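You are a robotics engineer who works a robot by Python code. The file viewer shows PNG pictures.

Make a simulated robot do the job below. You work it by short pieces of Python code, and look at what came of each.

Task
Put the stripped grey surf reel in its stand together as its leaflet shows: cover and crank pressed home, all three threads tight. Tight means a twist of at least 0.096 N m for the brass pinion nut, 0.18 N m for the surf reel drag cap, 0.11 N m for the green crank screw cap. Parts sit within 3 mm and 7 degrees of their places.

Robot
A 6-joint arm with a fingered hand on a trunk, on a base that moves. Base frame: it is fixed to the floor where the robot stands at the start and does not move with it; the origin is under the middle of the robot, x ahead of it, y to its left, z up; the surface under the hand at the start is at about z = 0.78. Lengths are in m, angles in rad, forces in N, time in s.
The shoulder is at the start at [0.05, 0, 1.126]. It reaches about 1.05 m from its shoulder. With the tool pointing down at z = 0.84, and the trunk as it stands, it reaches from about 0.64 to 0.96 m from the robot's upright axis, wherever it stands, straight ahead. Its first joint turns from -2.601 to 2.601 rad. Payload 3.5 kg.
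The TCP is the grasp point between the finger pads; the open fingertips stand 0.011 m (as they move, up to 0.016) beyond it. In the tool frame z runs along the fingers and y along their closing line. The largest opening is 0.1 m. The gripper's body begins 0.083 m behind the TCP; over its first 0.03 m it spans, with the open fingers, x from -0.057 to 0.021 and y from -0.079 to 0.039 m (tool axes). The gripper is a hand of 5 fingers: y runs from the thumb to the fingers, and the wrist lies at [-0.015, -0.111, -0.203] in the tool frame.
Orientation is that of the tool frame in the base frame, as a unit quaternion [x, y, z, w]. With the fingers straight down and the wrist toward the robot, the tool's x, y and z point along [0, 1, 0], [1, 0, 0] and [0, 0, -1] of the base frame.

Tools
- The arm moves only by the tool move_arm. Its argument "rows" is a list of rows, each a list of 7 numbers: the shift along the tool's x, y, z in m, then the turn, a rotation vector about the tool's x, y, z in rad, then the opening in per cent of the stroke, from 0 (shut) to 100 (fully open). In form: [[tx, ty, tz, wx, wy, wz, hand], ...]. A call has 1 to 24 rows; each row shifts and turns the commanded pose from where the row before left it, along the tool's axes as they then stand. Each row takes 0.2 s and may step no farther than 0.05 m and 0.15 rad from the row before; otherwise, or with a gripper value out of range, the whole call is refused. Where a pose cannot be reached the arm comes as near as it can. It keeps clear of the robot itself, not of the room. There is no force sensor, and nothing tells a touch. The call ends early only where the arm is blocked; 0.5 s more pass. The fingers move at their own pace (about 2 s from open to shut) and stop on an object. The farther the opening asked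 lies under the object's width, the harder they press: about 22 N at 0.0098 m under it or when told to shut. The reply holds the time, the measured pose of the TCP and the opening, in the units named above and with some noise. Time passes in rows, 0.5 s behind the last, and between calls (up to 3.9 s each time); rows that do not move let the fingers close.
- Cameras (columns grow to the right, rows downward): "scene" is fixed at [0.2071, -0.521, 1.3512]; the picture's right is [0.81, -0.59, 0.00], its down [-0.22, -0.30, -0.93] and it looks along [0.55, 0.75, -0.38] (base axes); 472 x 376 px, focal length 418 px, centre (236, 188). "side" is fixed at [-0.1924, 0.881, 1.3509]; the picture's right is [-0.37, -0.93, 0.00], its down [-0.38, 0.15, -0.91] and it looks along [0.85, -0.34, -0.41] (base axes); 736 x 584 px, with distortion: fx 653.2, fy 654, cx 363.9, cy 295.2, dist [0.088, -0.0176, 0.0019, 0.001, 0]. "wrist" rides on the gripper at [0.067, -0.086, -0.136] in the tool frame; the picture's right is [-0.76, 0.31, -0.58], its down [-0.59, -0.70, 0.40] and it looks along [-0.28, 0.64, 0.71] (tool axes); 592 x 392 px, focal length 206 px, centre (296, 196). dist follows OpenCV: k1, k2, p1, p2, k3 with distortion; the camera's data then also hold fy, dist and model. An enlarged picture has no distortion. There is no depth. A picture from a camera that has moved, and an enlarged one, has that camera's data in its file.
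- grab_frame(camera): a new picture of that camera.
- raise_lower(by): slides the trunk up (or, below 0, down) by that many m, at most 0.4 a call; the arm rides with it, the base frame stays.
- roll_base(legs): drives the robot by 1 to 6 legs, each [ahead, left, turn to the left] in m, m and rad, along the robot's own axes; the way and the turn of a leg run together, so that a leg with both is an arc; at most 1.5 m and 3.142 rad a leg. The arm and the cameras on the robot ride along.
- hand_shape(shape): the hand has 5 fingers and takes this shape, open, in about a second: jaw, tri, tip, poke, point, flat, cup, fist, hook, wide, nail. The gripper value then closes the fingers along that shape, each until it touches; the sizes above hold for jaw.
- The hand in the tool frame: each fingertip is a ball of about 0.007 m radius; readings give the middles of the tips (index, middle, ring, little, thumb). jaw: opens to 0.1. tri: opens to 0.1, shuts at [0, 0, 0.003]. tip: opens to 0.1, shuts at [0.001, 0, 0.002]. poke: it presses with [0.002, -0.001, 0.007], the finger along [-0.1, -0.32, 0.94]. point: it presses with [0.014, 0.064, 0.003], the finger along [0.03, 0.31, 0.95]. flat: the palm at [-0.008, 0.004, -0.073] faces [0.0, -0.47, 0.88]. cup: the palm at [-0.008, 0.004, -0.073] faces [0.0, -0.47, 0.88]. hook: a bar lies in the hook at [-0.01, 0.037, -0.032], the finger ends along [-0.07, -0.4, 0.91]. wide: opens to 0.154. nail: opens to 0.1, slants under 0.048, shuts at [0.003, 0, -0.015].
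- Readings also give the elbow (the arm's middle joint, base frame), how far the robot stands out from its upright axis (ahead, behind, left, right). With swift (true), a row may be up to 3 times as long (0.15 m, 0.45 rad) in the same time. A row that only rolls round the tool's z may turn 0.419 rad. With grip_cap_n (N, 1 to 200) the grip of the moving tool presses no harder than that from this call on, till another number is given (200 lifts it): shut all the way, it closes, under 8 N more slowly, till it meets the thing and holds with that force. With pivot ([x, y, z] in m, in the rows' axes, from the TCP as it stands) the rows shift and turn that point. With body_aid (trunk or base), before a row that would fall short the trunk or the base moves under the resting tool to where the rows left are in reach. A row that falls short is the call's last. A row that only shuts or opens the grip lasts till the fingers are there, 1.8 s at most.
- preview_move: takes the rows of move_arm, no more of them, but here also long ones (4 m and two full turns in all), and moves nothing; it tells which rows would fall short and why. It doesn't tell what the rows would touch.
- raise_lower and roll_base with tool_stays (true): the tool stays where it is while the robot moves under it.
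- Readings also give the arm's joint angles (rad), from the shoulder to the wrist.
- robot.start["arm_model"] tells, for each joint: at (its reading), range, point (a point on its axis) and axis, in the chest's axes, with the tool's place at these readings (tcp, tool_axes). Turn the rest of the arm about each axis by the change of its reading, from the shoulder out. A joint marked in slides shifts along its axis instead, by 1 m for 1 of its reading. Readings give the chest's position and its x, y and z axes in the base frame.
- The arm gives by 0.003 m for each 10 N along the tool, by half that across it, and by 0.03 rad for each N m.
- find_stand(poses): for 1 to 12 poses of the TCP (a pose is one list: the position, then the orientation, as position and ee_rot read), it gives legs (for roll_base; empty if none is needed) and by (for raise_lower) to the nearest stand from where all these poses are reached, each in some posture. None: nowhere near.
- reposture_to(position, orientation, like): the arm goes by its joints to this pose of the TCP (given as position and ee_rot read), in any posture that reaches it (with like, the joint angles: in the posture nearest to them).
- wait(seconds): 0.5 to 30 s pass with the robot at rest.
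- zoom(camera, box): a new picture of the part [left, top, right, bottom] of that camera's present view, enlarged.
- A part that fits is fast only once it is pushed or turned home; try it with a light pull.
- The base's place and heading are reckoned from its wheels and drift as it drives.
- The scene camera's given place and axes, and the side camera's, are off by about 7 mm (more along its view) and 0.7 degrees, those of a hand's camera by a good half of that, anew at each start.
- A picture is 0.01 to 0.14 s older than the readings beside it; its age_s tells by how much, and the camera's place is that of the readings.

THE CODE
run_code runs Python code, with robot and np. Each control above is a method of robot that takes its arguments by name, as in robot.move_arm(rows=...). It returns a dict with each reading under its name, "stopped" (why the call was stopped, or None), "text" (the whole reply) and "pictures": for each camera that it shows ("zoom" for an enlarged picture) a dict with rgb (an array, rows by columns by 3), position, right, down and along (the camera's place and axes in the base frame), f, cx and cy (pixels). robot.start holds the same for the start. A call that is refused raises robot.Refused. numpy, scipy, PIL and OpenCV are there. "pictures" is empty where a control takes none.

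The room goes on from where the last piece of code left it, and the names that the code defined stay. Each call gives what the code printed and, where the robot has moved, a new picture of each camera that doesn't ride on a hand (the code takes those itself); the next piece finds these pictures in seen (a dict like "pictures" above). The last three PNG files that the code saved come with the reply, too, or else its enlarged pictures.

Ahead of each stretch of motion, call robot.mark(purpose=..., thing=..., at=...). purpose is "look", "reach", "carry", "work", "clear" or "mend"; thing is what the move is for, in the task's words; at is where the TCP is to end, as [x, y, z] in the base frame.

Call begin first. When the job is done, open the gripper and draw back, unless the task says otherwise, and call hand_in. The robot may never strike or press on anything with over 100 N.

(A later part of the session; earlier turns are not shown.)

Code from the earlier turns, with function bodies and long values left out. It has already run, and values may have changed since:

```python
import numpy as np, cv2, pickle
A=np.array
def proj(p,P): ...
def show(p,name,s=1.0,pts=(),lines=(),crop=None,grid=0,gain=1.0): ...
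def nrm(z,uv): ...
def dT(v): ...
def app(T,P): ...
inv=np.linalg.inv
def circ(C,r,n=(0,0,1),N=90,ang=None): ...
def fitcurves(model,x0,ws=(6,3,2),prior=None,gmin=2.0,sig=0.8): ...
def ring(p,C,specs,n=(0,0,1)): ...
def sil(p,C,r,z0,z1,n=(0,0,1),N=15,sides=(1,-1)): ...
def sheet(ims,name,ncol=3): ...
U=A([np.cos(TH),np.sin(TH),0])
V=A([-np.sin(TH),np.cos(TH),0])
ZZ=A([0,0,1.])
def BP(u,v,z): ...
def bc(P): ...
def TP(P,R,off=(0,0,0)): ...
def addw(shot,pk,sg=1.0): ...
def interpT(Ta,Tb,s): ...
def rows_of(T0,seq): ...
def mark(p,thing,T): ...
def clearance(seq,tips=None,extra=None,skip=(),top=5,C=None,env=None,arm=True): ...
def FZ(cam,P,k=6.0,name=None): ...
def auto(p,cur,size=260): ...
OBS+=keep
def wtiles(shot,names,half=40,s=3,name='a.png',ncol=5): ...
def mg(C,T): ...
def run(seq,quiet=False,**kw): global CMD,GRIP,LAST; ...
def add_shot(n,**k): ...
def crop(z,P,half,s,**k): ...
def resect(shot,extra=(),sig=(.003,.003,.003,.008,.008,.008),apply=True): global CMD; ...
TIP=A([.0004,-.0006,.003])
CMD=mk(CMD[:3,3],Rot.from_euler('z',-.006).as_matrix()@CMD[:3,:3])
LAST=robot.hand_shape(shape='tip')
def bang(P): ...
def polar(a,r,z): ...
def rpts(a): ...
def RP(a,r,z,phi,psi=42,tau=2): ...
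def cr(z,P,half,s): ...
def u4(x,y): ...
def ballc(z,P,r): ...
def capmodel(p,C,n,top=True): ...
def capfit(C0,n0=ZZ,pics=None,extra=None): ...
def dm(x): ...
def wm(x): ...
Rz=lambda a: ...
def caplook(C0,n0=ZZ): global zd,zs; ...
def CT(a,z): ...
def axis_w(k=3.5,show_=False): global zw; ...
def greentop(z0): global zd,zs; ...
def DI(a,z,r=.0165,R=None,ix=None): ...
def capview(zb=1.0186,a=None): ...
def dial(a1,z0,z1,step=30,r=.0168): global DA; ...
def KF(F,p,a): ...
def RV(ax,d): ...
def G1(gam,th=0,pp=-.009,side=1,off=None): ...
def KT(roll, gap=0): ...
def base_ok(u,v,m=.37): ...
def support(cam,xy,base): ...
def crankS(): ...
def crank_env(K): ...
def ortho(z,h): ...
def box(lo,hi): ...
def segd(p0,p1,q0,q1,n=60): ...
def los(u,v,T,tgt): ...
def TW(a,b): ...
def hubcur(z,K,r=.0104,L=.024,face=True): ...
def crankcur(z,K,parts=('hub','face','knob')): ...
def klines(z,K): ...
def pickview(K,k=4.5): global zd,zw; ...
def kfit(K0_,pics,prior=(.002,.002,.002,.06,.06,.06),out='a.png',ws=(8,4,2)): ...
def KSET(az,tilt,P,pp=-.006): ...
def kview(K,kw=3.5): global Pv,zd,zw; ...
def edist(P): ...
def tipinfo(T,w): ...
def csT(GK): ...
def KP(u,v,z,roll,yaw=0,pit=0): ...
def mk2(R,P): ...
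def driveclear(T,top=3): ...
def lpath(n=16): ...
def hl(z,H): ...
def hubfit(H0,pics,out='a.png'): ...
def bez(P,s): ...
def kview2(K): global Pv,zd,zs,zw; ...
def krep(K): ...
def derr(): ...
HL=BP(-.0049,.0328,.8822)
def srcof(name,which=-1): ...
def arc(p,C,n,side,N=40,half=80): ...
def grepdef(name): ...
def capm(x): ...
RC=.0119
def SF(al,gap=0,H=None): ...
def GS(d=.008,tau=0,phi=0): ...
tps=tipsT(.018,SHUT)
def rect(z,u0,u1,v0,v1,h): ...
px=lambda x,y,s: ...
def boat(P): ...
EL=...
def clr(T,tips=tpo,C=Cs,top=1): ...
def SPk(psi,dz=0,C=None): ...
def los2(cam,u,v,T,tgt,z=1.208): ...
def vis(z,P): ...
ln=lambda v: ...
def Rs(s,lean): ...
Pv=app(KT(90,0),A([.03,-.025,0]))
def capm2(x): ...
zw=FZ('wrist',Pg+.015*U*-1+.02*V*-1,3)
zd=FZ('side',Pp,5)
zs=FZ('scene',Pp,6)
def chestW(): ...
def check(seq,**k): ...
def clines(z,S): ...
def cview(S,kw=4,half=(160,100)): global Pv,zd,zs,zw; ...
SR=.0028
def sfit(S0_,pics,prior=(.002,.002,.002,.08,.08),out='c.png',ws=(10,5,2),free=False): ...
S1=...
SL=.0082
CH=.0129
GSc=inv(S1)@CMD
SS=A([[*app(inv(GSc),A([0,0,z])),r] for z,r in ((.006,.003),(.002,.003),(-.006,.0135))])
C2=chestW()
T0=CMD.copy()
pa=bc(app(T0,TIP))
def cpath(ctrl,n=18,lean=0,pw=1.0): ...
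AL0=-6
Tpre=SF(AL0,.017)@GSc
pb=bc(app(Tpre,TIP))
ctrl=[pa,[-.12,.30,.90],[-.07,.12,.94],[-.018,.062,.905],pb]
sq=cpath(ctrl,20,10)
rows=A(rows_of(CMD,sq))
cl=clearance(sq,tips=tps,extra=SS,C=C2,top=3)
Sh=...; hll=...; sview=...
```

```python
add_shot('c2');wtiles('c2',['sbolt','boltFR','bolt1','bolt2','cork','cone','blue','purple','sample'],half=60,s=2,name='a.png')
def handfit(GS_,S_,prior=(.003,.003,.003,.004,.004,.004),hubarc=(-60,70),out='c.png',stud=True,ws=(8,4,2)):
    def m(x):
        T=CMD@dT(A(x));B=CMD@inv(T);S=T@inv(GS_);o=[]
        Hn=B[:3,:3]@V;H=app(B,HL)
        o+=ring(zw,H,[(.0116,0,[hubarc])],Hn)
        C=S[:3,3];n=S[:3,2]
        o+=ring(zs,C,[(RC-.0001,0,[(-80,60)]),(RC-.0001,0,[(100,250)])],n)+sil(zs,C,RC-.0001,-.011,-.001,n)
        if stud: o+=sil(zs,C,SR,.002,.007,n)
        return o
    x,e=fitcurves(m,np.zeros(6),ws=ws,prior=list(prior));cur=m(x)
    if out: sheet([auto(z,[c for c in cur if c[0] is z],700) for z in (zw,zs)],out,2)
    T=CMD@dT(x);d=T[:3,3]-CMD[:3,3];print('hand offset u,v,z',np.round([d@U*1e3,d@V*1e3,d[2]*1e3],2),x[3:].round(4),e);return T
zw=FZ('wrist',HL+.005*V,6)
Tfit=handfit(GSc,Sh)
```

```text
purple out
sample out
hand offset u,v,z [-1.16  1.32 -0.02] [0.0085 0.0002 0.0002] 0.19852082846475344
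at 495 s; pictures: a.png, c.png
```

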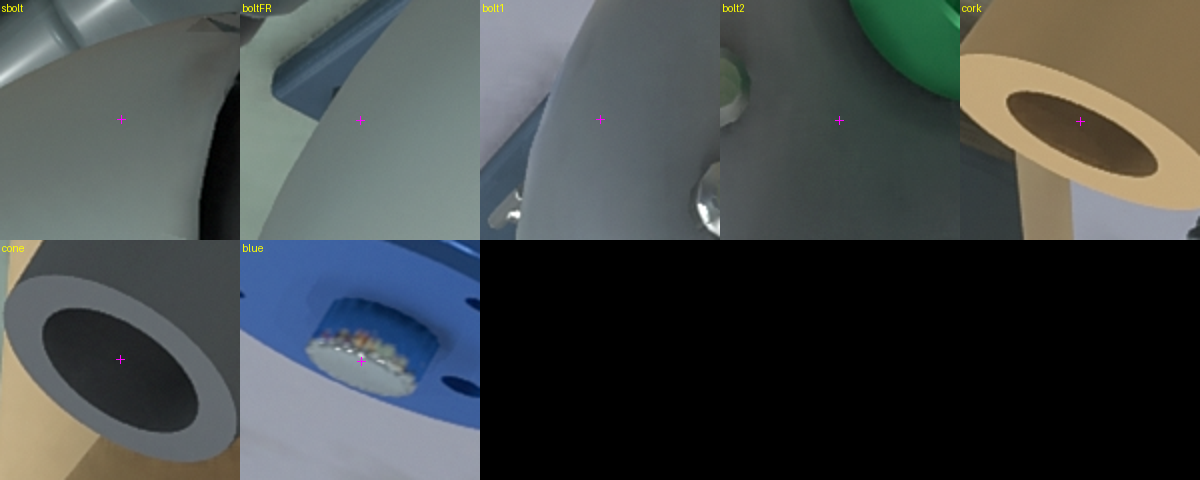

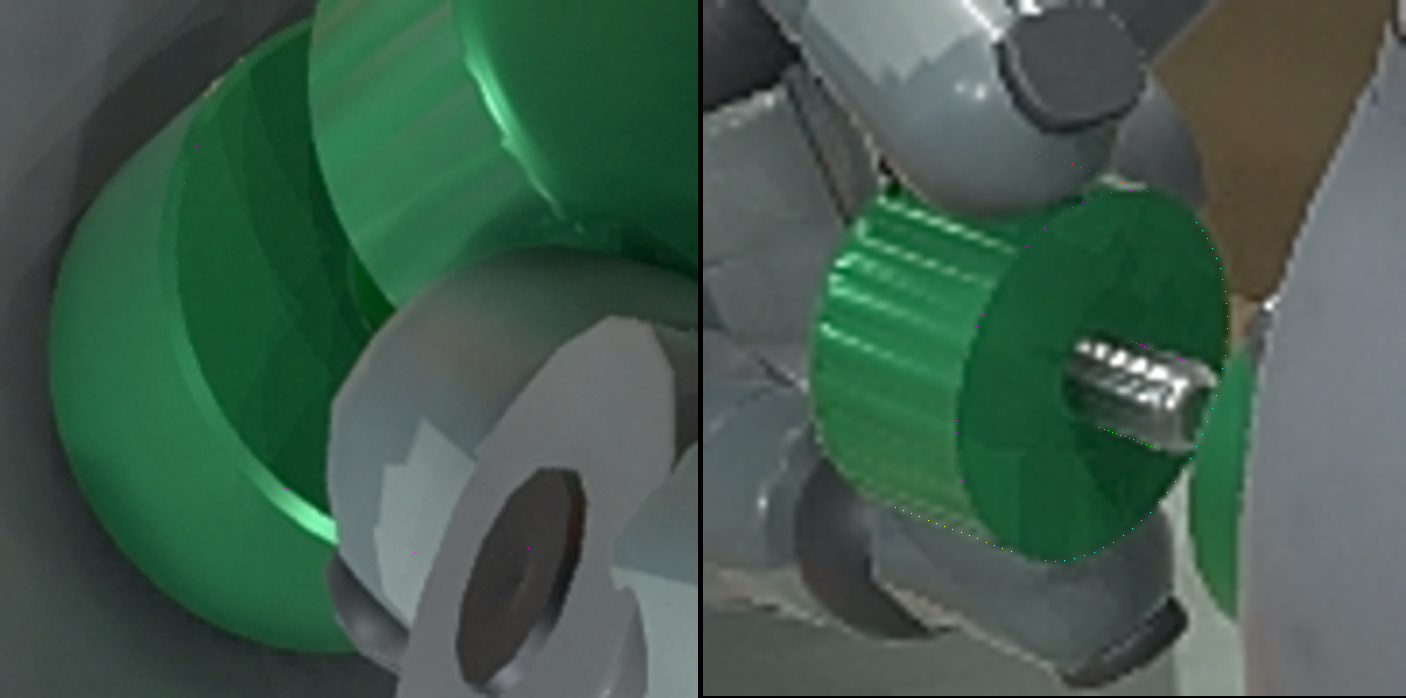

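```python
def hubw(out='a.png',arc_=(-75,15),arc2=(-70,30),H0=None):
    H0=HL if H0 is None else H0
    def m(x):
        H=H0+x[0]*U+x[1]*ZZ
        return ring(zw,H,[(.0113+x[2],0,[arc_]),(.0119,-.0122+x[3],[arc2])],V)
    x,e=fitcurves(m,np.zeros(4),ws=(10,5,2),prior=[.003,.003,.0003,.001]);print('hub',(x*1000).round(2),e)
    if out: auto(zw,m(x),800).save(out)
    return H0+x[0]*U+x[1]*ZZ
Hw=hubw()
Sfit=Tfit@inv(GSc)
addw('c2',{'cork':(1082,134),'cone':(121,370),'blue':(361,370)},sg=1.5)
Pc_=Sfit[:3,3]
OBS.append(('scene','c2',inv(GSc)[:3,3],nrm(zs,proj(zs,Pc_)),.15/2508))
Tr=resect('c2',extra=[(HL,nrm(zw,proj(zw,Hw)),.7/1230)],sig=(.003,.003,.003,.005,.005,.005),apply=False)
print(bc(Tr[:3,3])-bc(Tfit[:3,3]))
```

```text
hub [ 0.6   0.59  0.04 -0.79] 0.06890257754665002
offset u,v,z mm [-1.    1.22  0.03] rot [-0.0022 -0.0019  0.0041] res [ 1.2  0.4  1.2  2.  -1.2 -1.   1.2 -0.2 -0.5  0.   0.4 -0.  -0.4 -0.4 -0.4  0.8]
[ 0.0002 -0.0001  0.0001]
at 495 s; pictures: a.png
```

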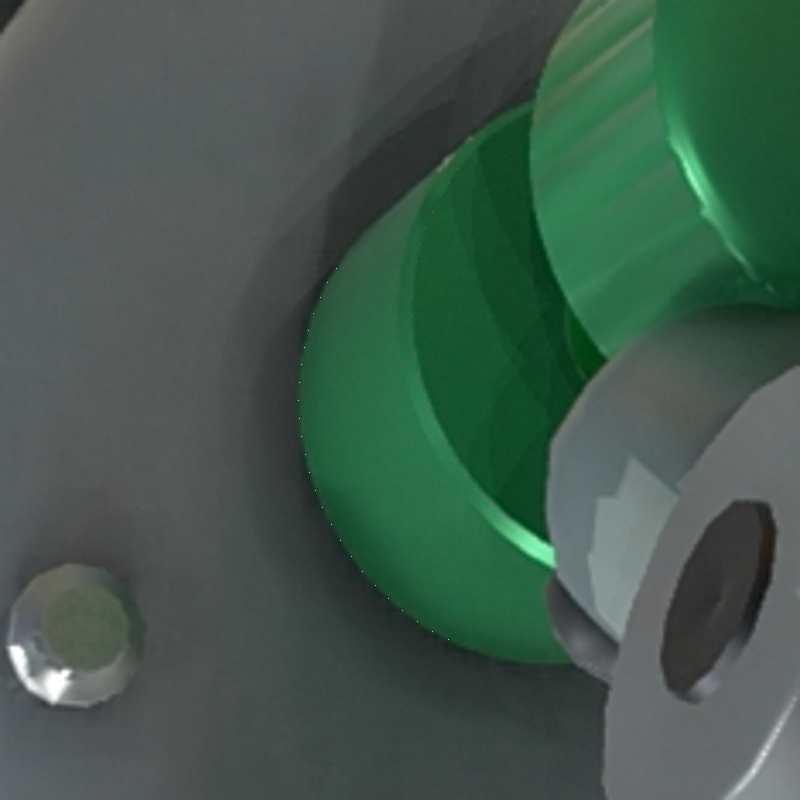

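```python
resect('c2',extra=[(HL,nrm(zw,proj(zw,Hw)),.7/1230)],sig=(.003,.003,.003,.005,.005,.005))
Sh=CMD@inv(GSc);sview(Sh,6)
S2=sfit(Sh,[(zw,[('bot',(-70,20)),('top',(100,250)),('sil',(-1,))]),(zs,[('bot',(-80,60)),('bot',(100,250)),('sil',(1,-1)),('stud',.002)])],prior=(.0005,.0005,.0005,.03,.03),out='c.png',ws=(4,2))
def srep(S): print('face u,v,z',((bc(S[:3,3])-bc(HL))*1000).round(2),'stud tip',((bc(app(S,A([0,0,SL])))-bc(HL))*1000).round(2),'tilt u,z deg',np.degrees([S[:3,2]@U,S[2,2]]).round(2))
srep(Sh);srep(S2)
```

```text
offset u,v,z mm [-1.    1.22  0.03] rot [-0.0022 -0.0019  0.0041] res [ 1.2  0.4  1.2  2.  -1.2 -1.   1.2 -0.2 -0.5  0.   0.4 -0.  -0.4 -0.4 -0.4  0.8]
fit [ 0.35 -0.26  0.05] [ 0.61 -0.12] [] 0.25026817058360346
face u,v,z [-0.97 18.22  0.01] stud tip [-0.95 10.02 -0.01] tilt u,z deg [ 0.12 -0.08]
face u,v,z [-1.34 18.16  0.23] stud tip [-1.32  9.96  0.3 ] tilt u,z deg [0.17 0.54]
at 495 s; pictures: a.png, b.png, c.png
```

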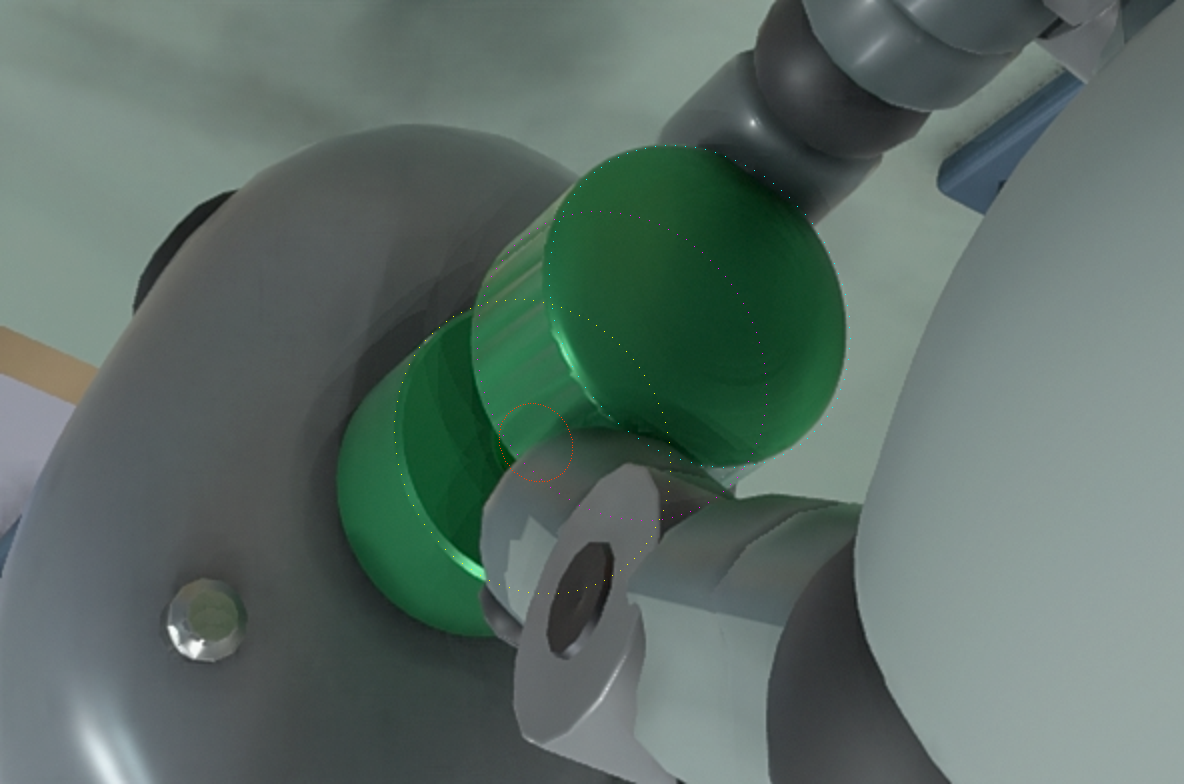

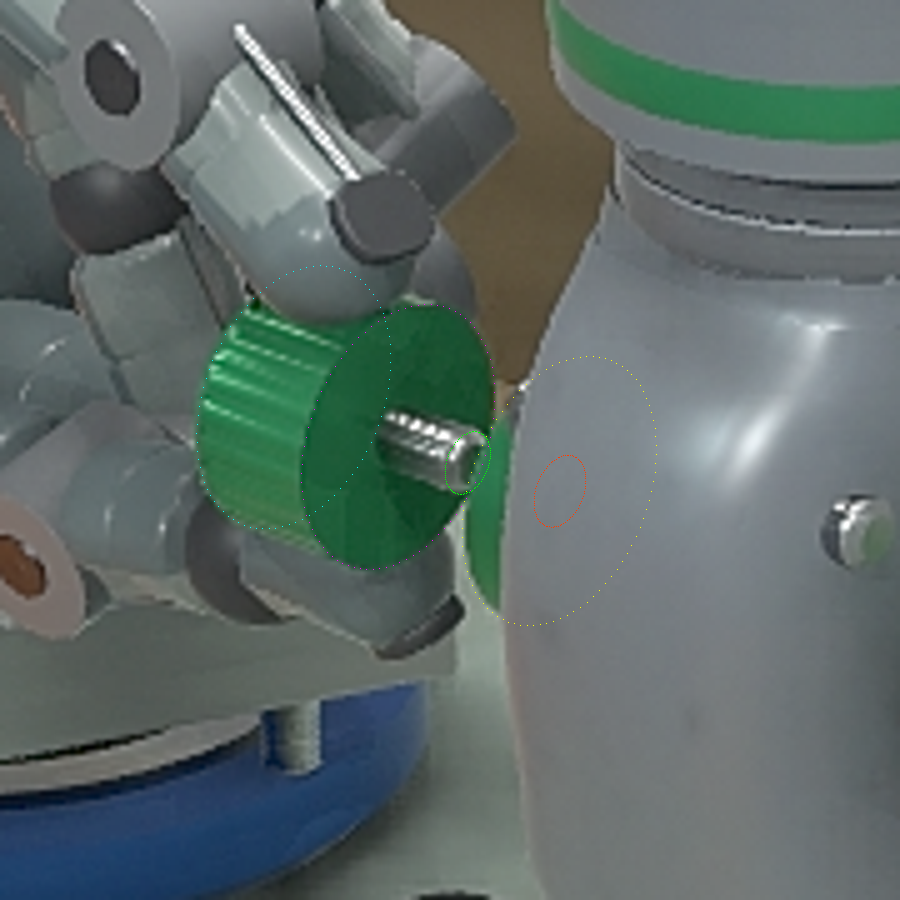

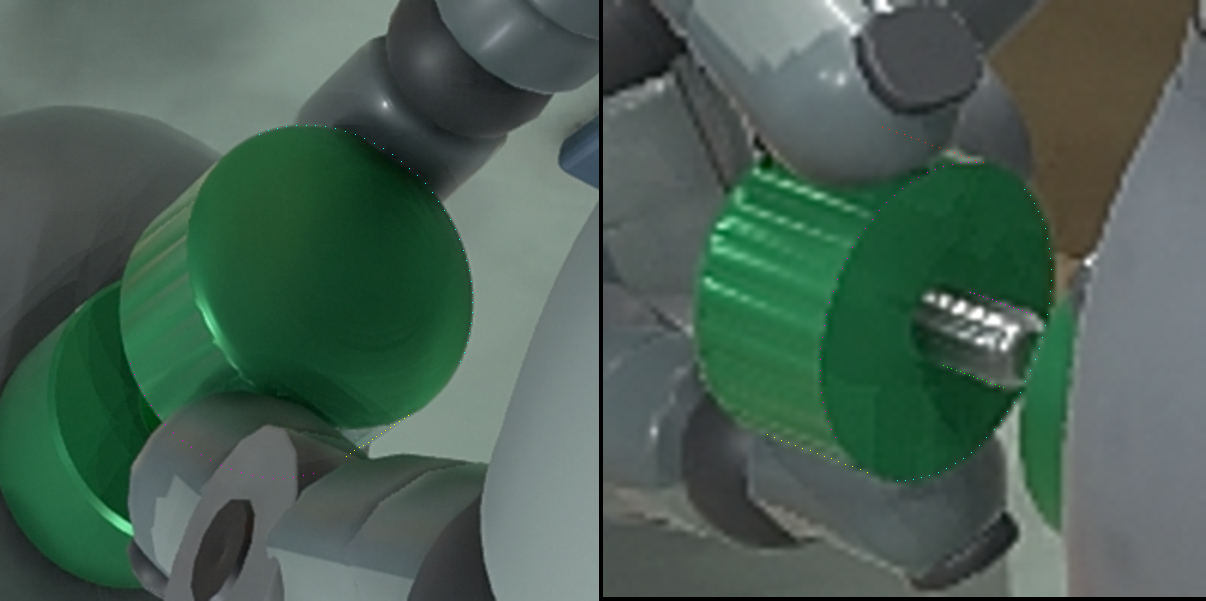

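```python
GSc=inv(interpT(Sh,S2,.6))@CMD
def SP_(al,gap): return SF(al,gap)@GSc
sq=[(SP_(al,g),0) for al,g in ((-6,.0165),(-5,.0135),(-3,.0108),(-1,.0088),(1,.0072),(2,.0059),(2,.005))]
check(sq,tips=tps,top=4)
run(sq)
e0=A(LAST['position'])-CMD[:3,3]
def sview(S,kw=6):
    global zw,zd,zs,Pv
    Pv=HL+.006*V
    zw=FZ('wrist',Pv,kw);show(zw,'a.png',2,lines=clines(zw,S)+hll(zw),gain=1.3)
    zs=FZ('scene',Pv,6);crop(zs,Pv,75,6,lines=clines(zs,S)+hll(zs)).save('b.png')
sview(CMD@inv(GSc))
```

```text
7 rows; margin 0.17 dq max [0.   0.   0.   0.   0.   0.02 0.03] end q [ 0.16  1.24  0.    0.19 -0.95 -1.37 -1.36]
  clear [('index', 'hubs', 5.4, 6), ('thumb', 'hubs', 5.8, 6), ('palm', 'boat', 11.4, 4), ('thumb', 'body', 11.6, 6)]
t 497.0 bench [0.0014 0.0149 0.8821] err mm [ 13.  -30.4  -1. ] rot [ 0.0038 -0.0014 -0.0376] w 0.0228 chest z 1.2088
   tips [[0.0006, 0.0161, 0.003], [-0.0079, -0.0161, -0.0479], [-0.0231, -0.0197, -0.0541], [-0.0321, -0.0183, -0.062], [0.0021, -0.0168, 0.0018]] q [0.157, 1.246, 0.0, 0.185, -0.946, -1.367, -1.358]
at 497 s; pictures: scene, side, a.png, b.png
```

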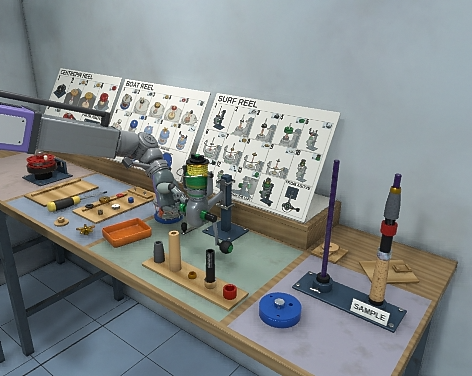

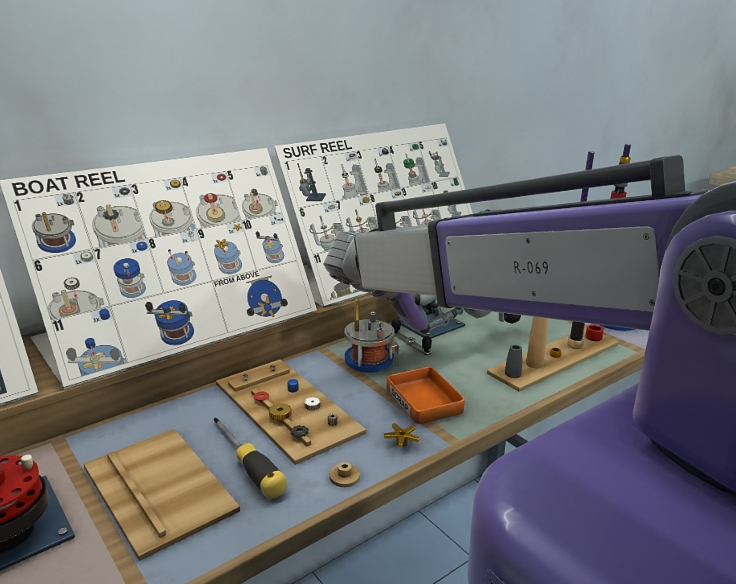

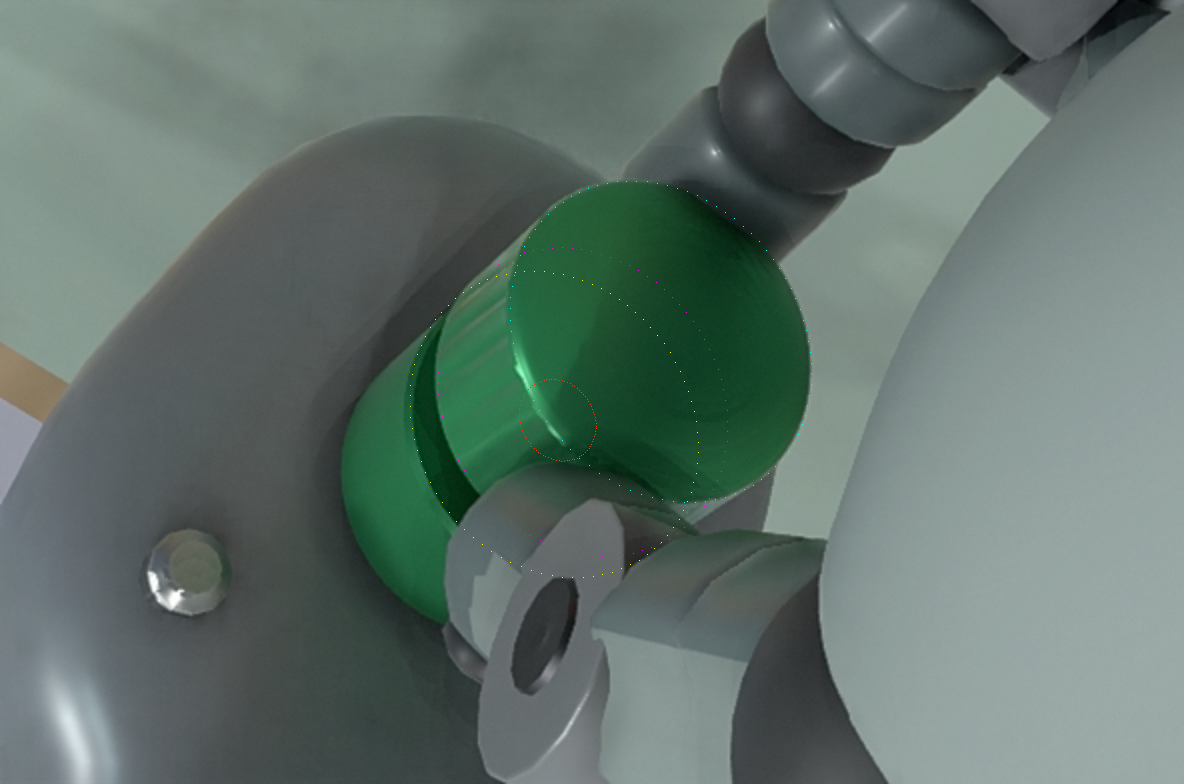

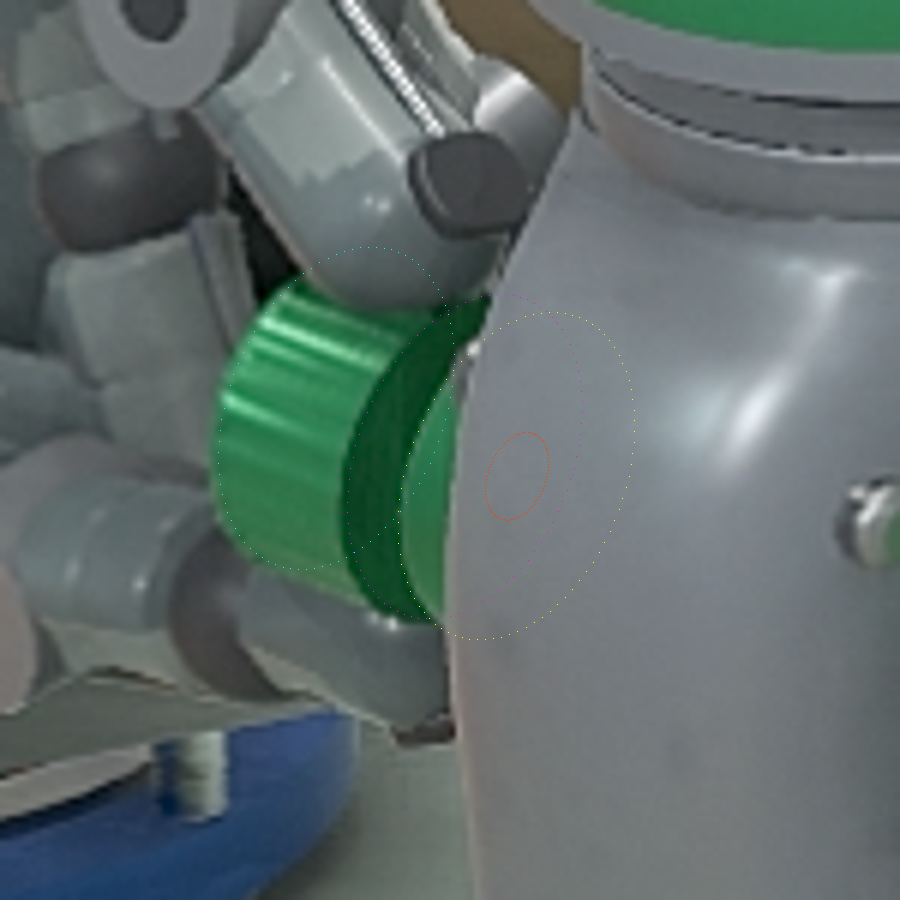

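```python
def gapfit(g0,out='c.png',ws=(5,3,2),n=3):
    gs=[]
    for k in range(n):
        z=FZ('scene',HL+.006*V,6)
        def m(x):
            C=HL+x[0]*V+x[1]*ZZ
            return ring(z,C,[(RC-.0001,0,[(-55,70)])],-V)+ring(z,C,[(RC-.0001,-CH+.0004+x[2],[(-45,60)])],-V)
        x,e=fitcurves(m,A([g0,0,0]),ws=ws,prior=[.01,.0003,.0005]);gs.append(x)
    x=np.mean(gs,0)
    if out: auto(z,m(x),600).save(out)
    print('gap mm',(A(gs)[:,0]*1000).round(2),'dz',round(x[1]*1000,2),'dh',round(x[2]*1000,2),'e',round(e,2));return x[0]
g_=gapfit(.005,'a.png')
mark('work','green crank screw cap',SP_(-84,.002))
run([(SP_(2,g),0) for g in (.0041,.0032,.0024,.002)]);derr()
g_=gapfit(.003,ws=(8,4,2));sview(SF(2,g_))
```

```text
gap mm [6.01 6.   6.  ] dz -0.59 dh -0.06 e 0.21
t 498.1 bench [0.0015 0.0121 0.8837] err mm [ 13.  -30.2   0.6] rot [ 0.0038 -0.0014 -0.0348] w 0.0178 chest z 1.2088
   tips [[0.002, 0.0168, 0.0032], [-0.0082, -0.016, -0.049], [-0.0225, -0.0182, -0.0552], [-0.0324, -0.0166, -0.0626], [0.0021, -0.0168, 0.0018]] q [0.162, 1.246, 0.0, 0.185, -0.948, -1.363, -1.361]
give u,v,z mm [0.03 0.18 1.6 ]
gap mm [2.57 2.56 2.56] dz 0.19 dh 0.05 e 0.19
at 498 s; pictures: scene, side, c.png, a.png, b.png
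```

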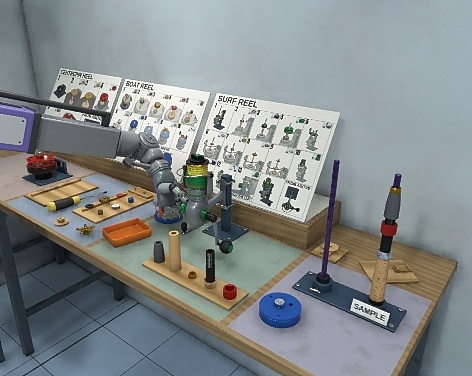

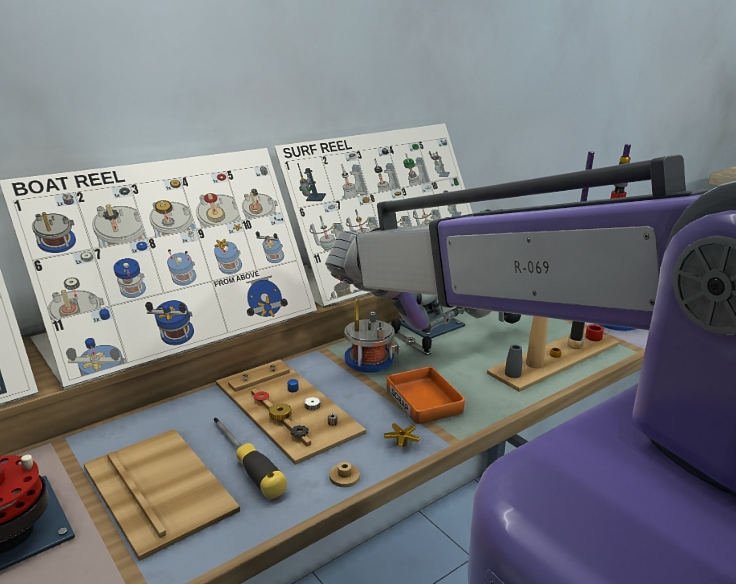

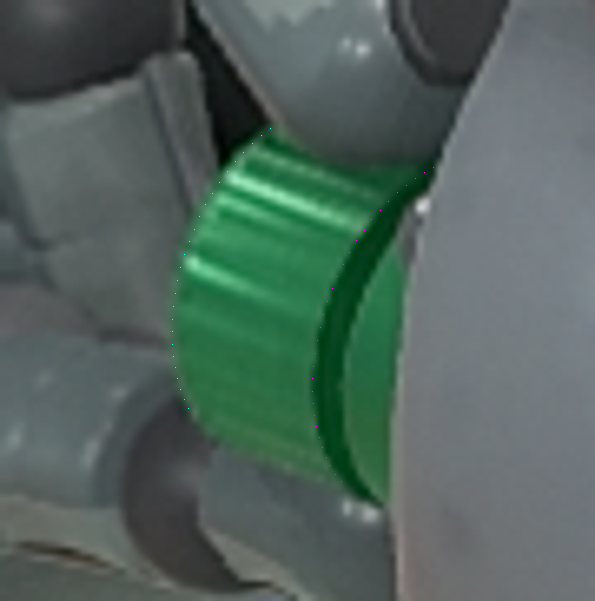

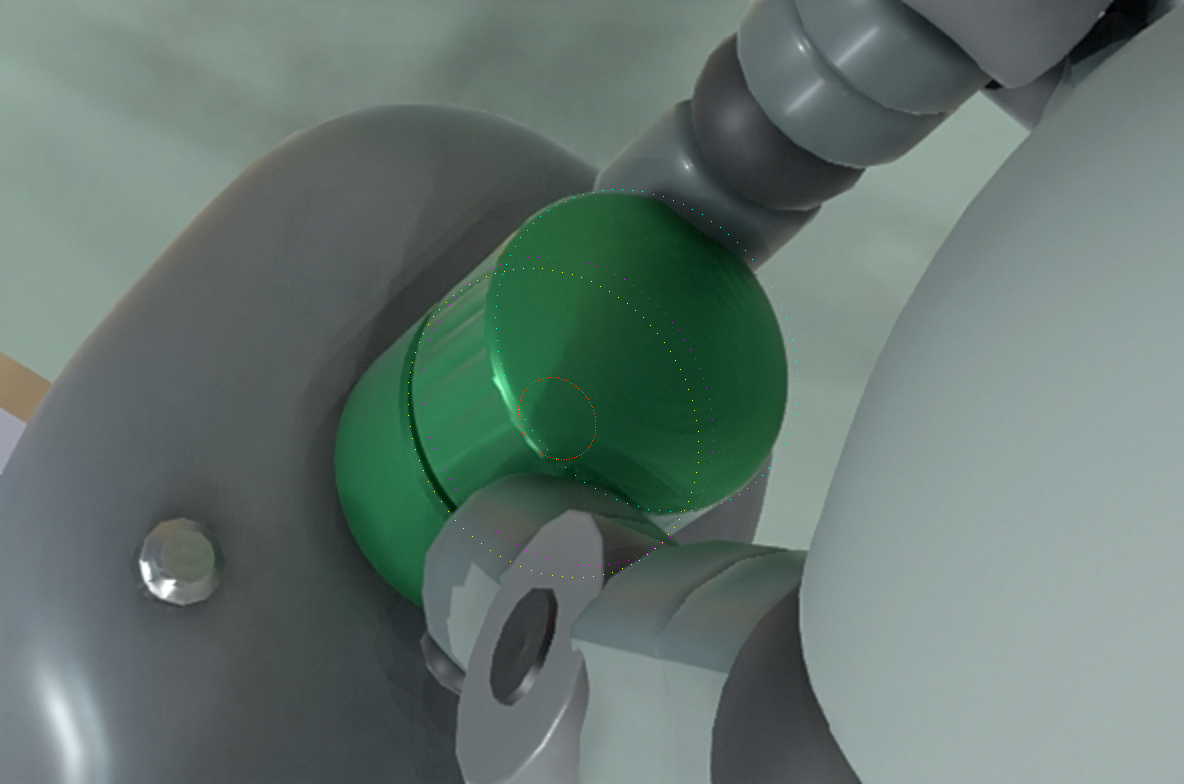

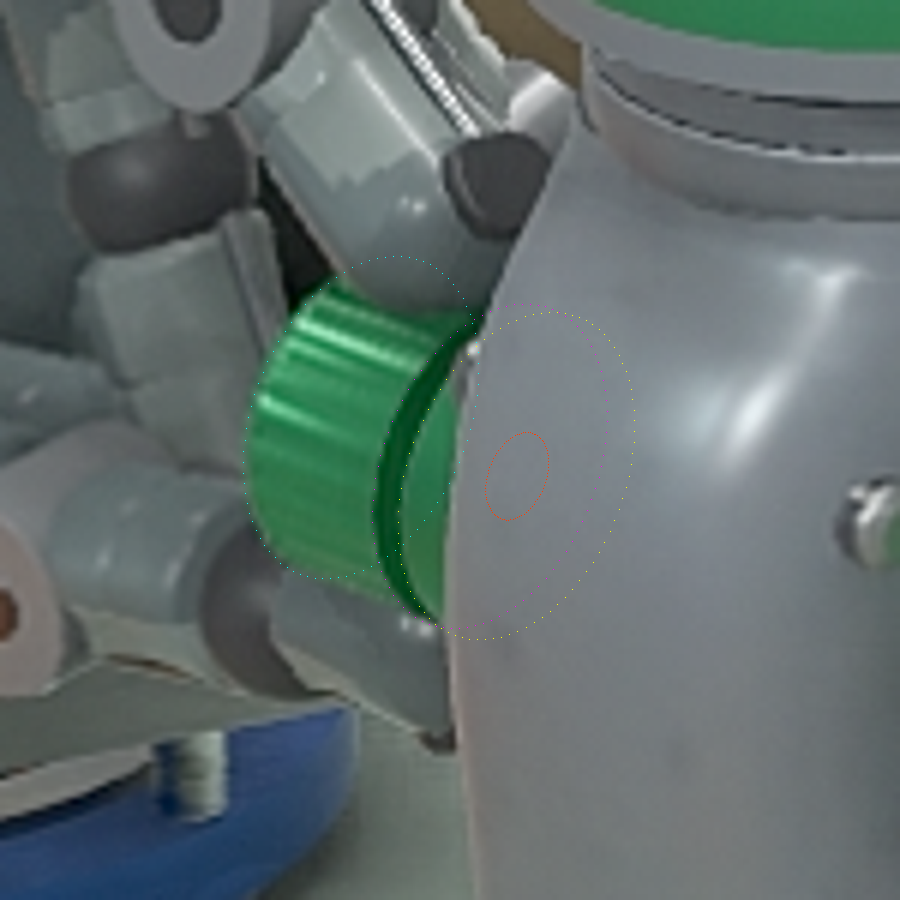

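```python
def stroke(a0_,a1_,g0,g1,grip=0,step=13.,f=None):
    f=f or SP_;n=max(3,int(np.ceil(abs(a1_-a0_)/step))+1);s=np.linspace(0,1,n+1)[1:];s=.5*s+.5*(1-np.cos(np.pi*s))/2
    return [(f(a0_+(a1_-a0_)*t,g0+(g1-g0)*min(1,t*3)),grip) for t in s]
def stroke(a0_,a1_,g0,g1,grip=0,step=7.5,f=None):
    f=f or SP_;n=max(3,int(np.ceil(abs(a1_-a0_)/step))+1);s=np.linspace(0,1,n+1)[1:];s=.7*s+.3*(1-np.cos(np.pi*s))/2
    return [(f(a0_+(a1_-a0_)*t,g0+(g1-g0)*min(1,t*3)),grip) for t in s]
sq=[(SP_(2,.0012),0)]+stroke(2,-84,.0012,.0005)
rows=A(rows_of(CMD,sq));print(np.linalg.norm(rows[:,3:6],axis=1).round(3));check(sq,tips=tps,top=7)
run(sq);derr()
g_=gapfit(.002,ws=(8,4,2));sview(SF(2,g_))
```

```text
[0.    0.087 0.1   0.112 0.121 0.129 0.134 0.135 0.134 0.129 0.121 0.112 0.1   0.087]
14 rows; margin 0.17 dq max [0.01 0.02 0.   0.01 0.14 0.08 0.21] end q [ 0.22  1.05  0.    0.07 -1.92 -0.75  0.59]
  clear [('index', 'hubs', 1.0, 11), ('thumb', 'hubs', 1.9, 12), ('index', 'body', 7.5, 5), ('thumb', 'body', 7.8, 0), ('cam', 'scrap', 14.6, 13), ('palm', 'boat', 15.1, 0), ('little', 'boat', 22.6, 0)]
t 501.4 bench [-0.0022  0.0115  0.8869] err mm [ 12.  -29.6   2.5] rot [ 0.004   0.0014 -0.0325] w 0.0183 chest z 1.2088
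   tips [[0.002, 0.0168, 0.0032], [-0.0082, -0.016, -0.049], [-0.0225, -0.0182, -0.0552], [-0.0324, -0.0166, -0.0626], [0.0021, -0.0168, 0.0018]] q [0.216, 1.059, 0.0, 0.07, -1.909, -0.742, 0.581]
give u,v,z mm [-0.71  1.05  3.52]
gap mm [2.51 2.51 2.51] dz -0.06 dh 0.06 e 0.23
at 501 s; pictures: scene, side, c.png, a.png, b.png
```

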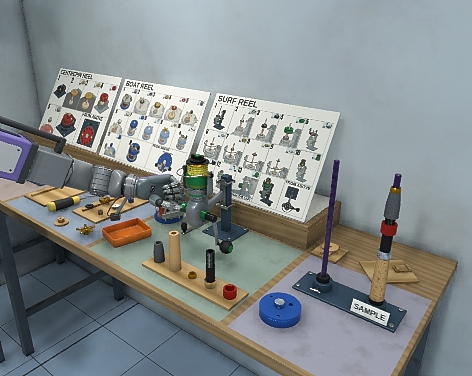

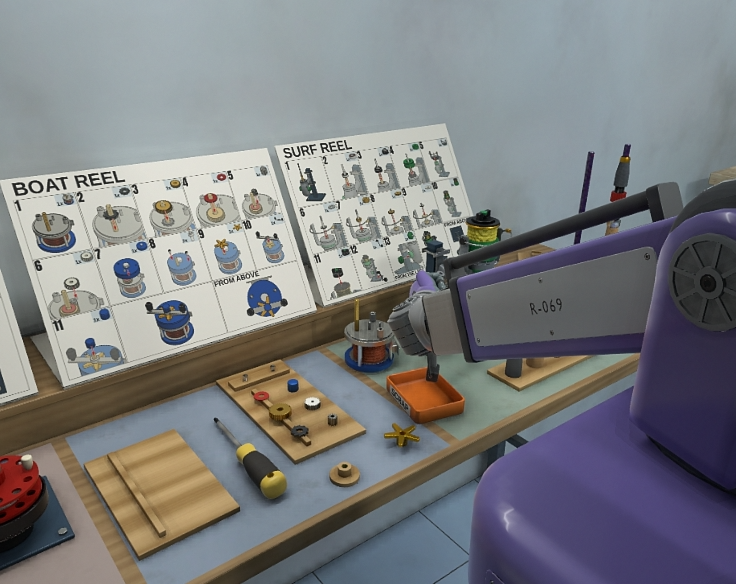

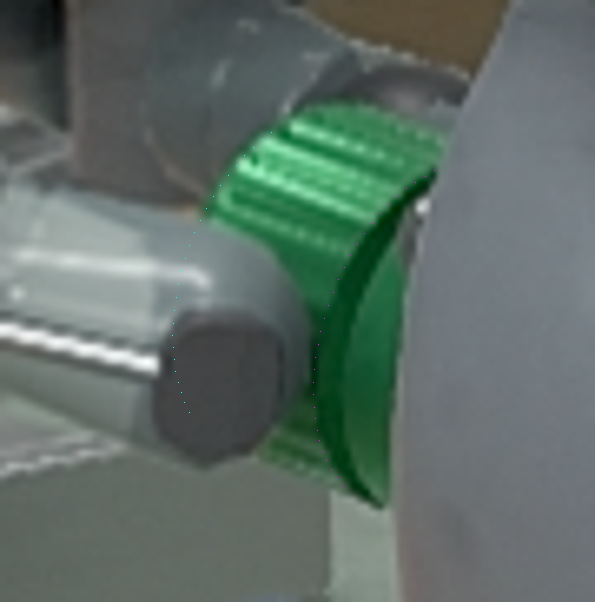

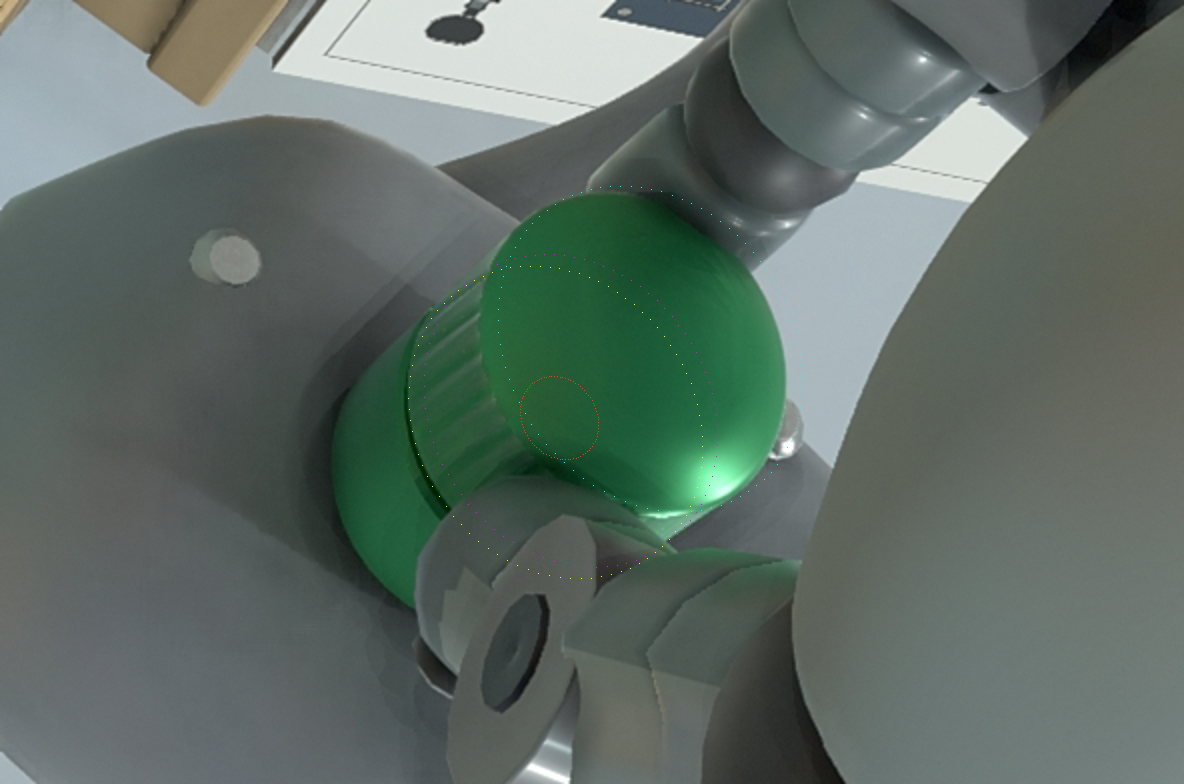

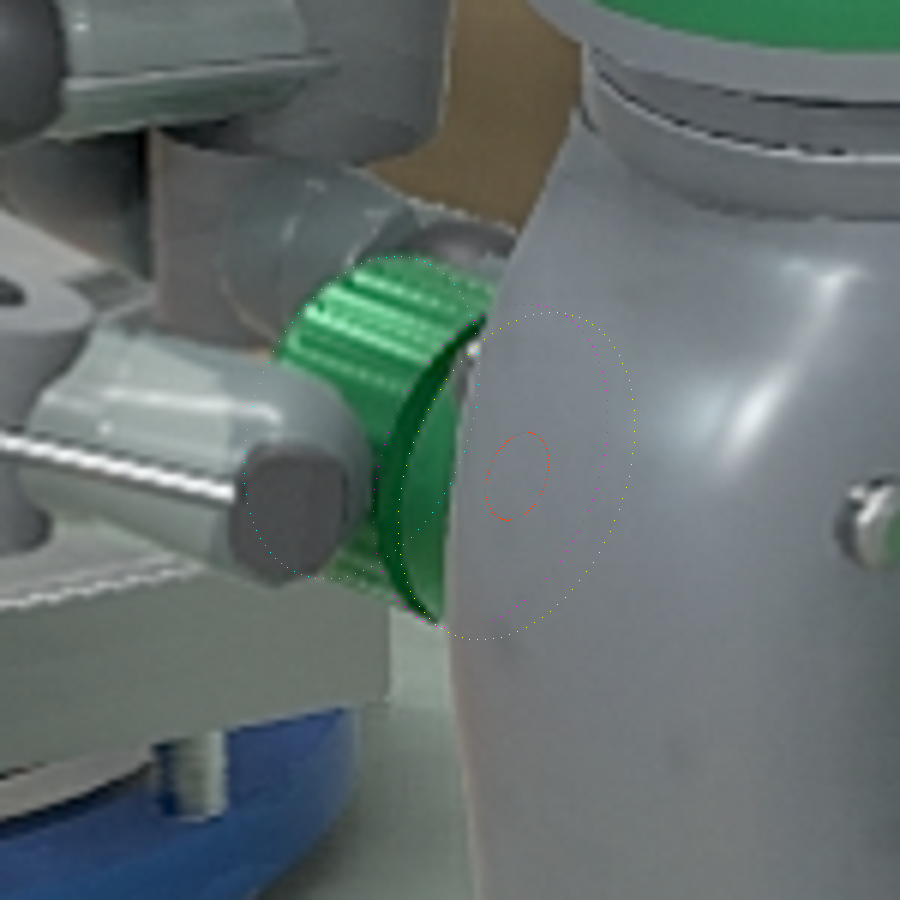

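```python
run([(SP_(-84,g),0) for g in (.002,.0032,.0038,.0038)]);derr()
g_=gapfit(.003,ws=(8,4,2));sview(SF(2,g_))
```

```text
t 502.3 bench [-0.0022  0.012   0.8866] err mm [ 12.8 -32.2   2.2] rot [ 0.0029  0.0003 -0.0356] w 0.0181 chest z 1.2088
   tips [[0.002, 0.0168, 0.0032], [-0.0082, -0.016, -0.049], [-0.0225, -0.0182, -0.0552], [-0.0324, -0.0166, -0.0626], [0.0021, -0.0168, 0.0018]] q [0.215, 1.059, 0.0, 0.07, -1.909, -0.745, 0.581]
give u,v,z mm [-0.77 -1.72  3.22]
gap mm [2.61 2.59 2.55] dz -0.12 dh -0.09 e 0.28
at 502 s; pictures: scene, side, c.png, a.png, b.png
```

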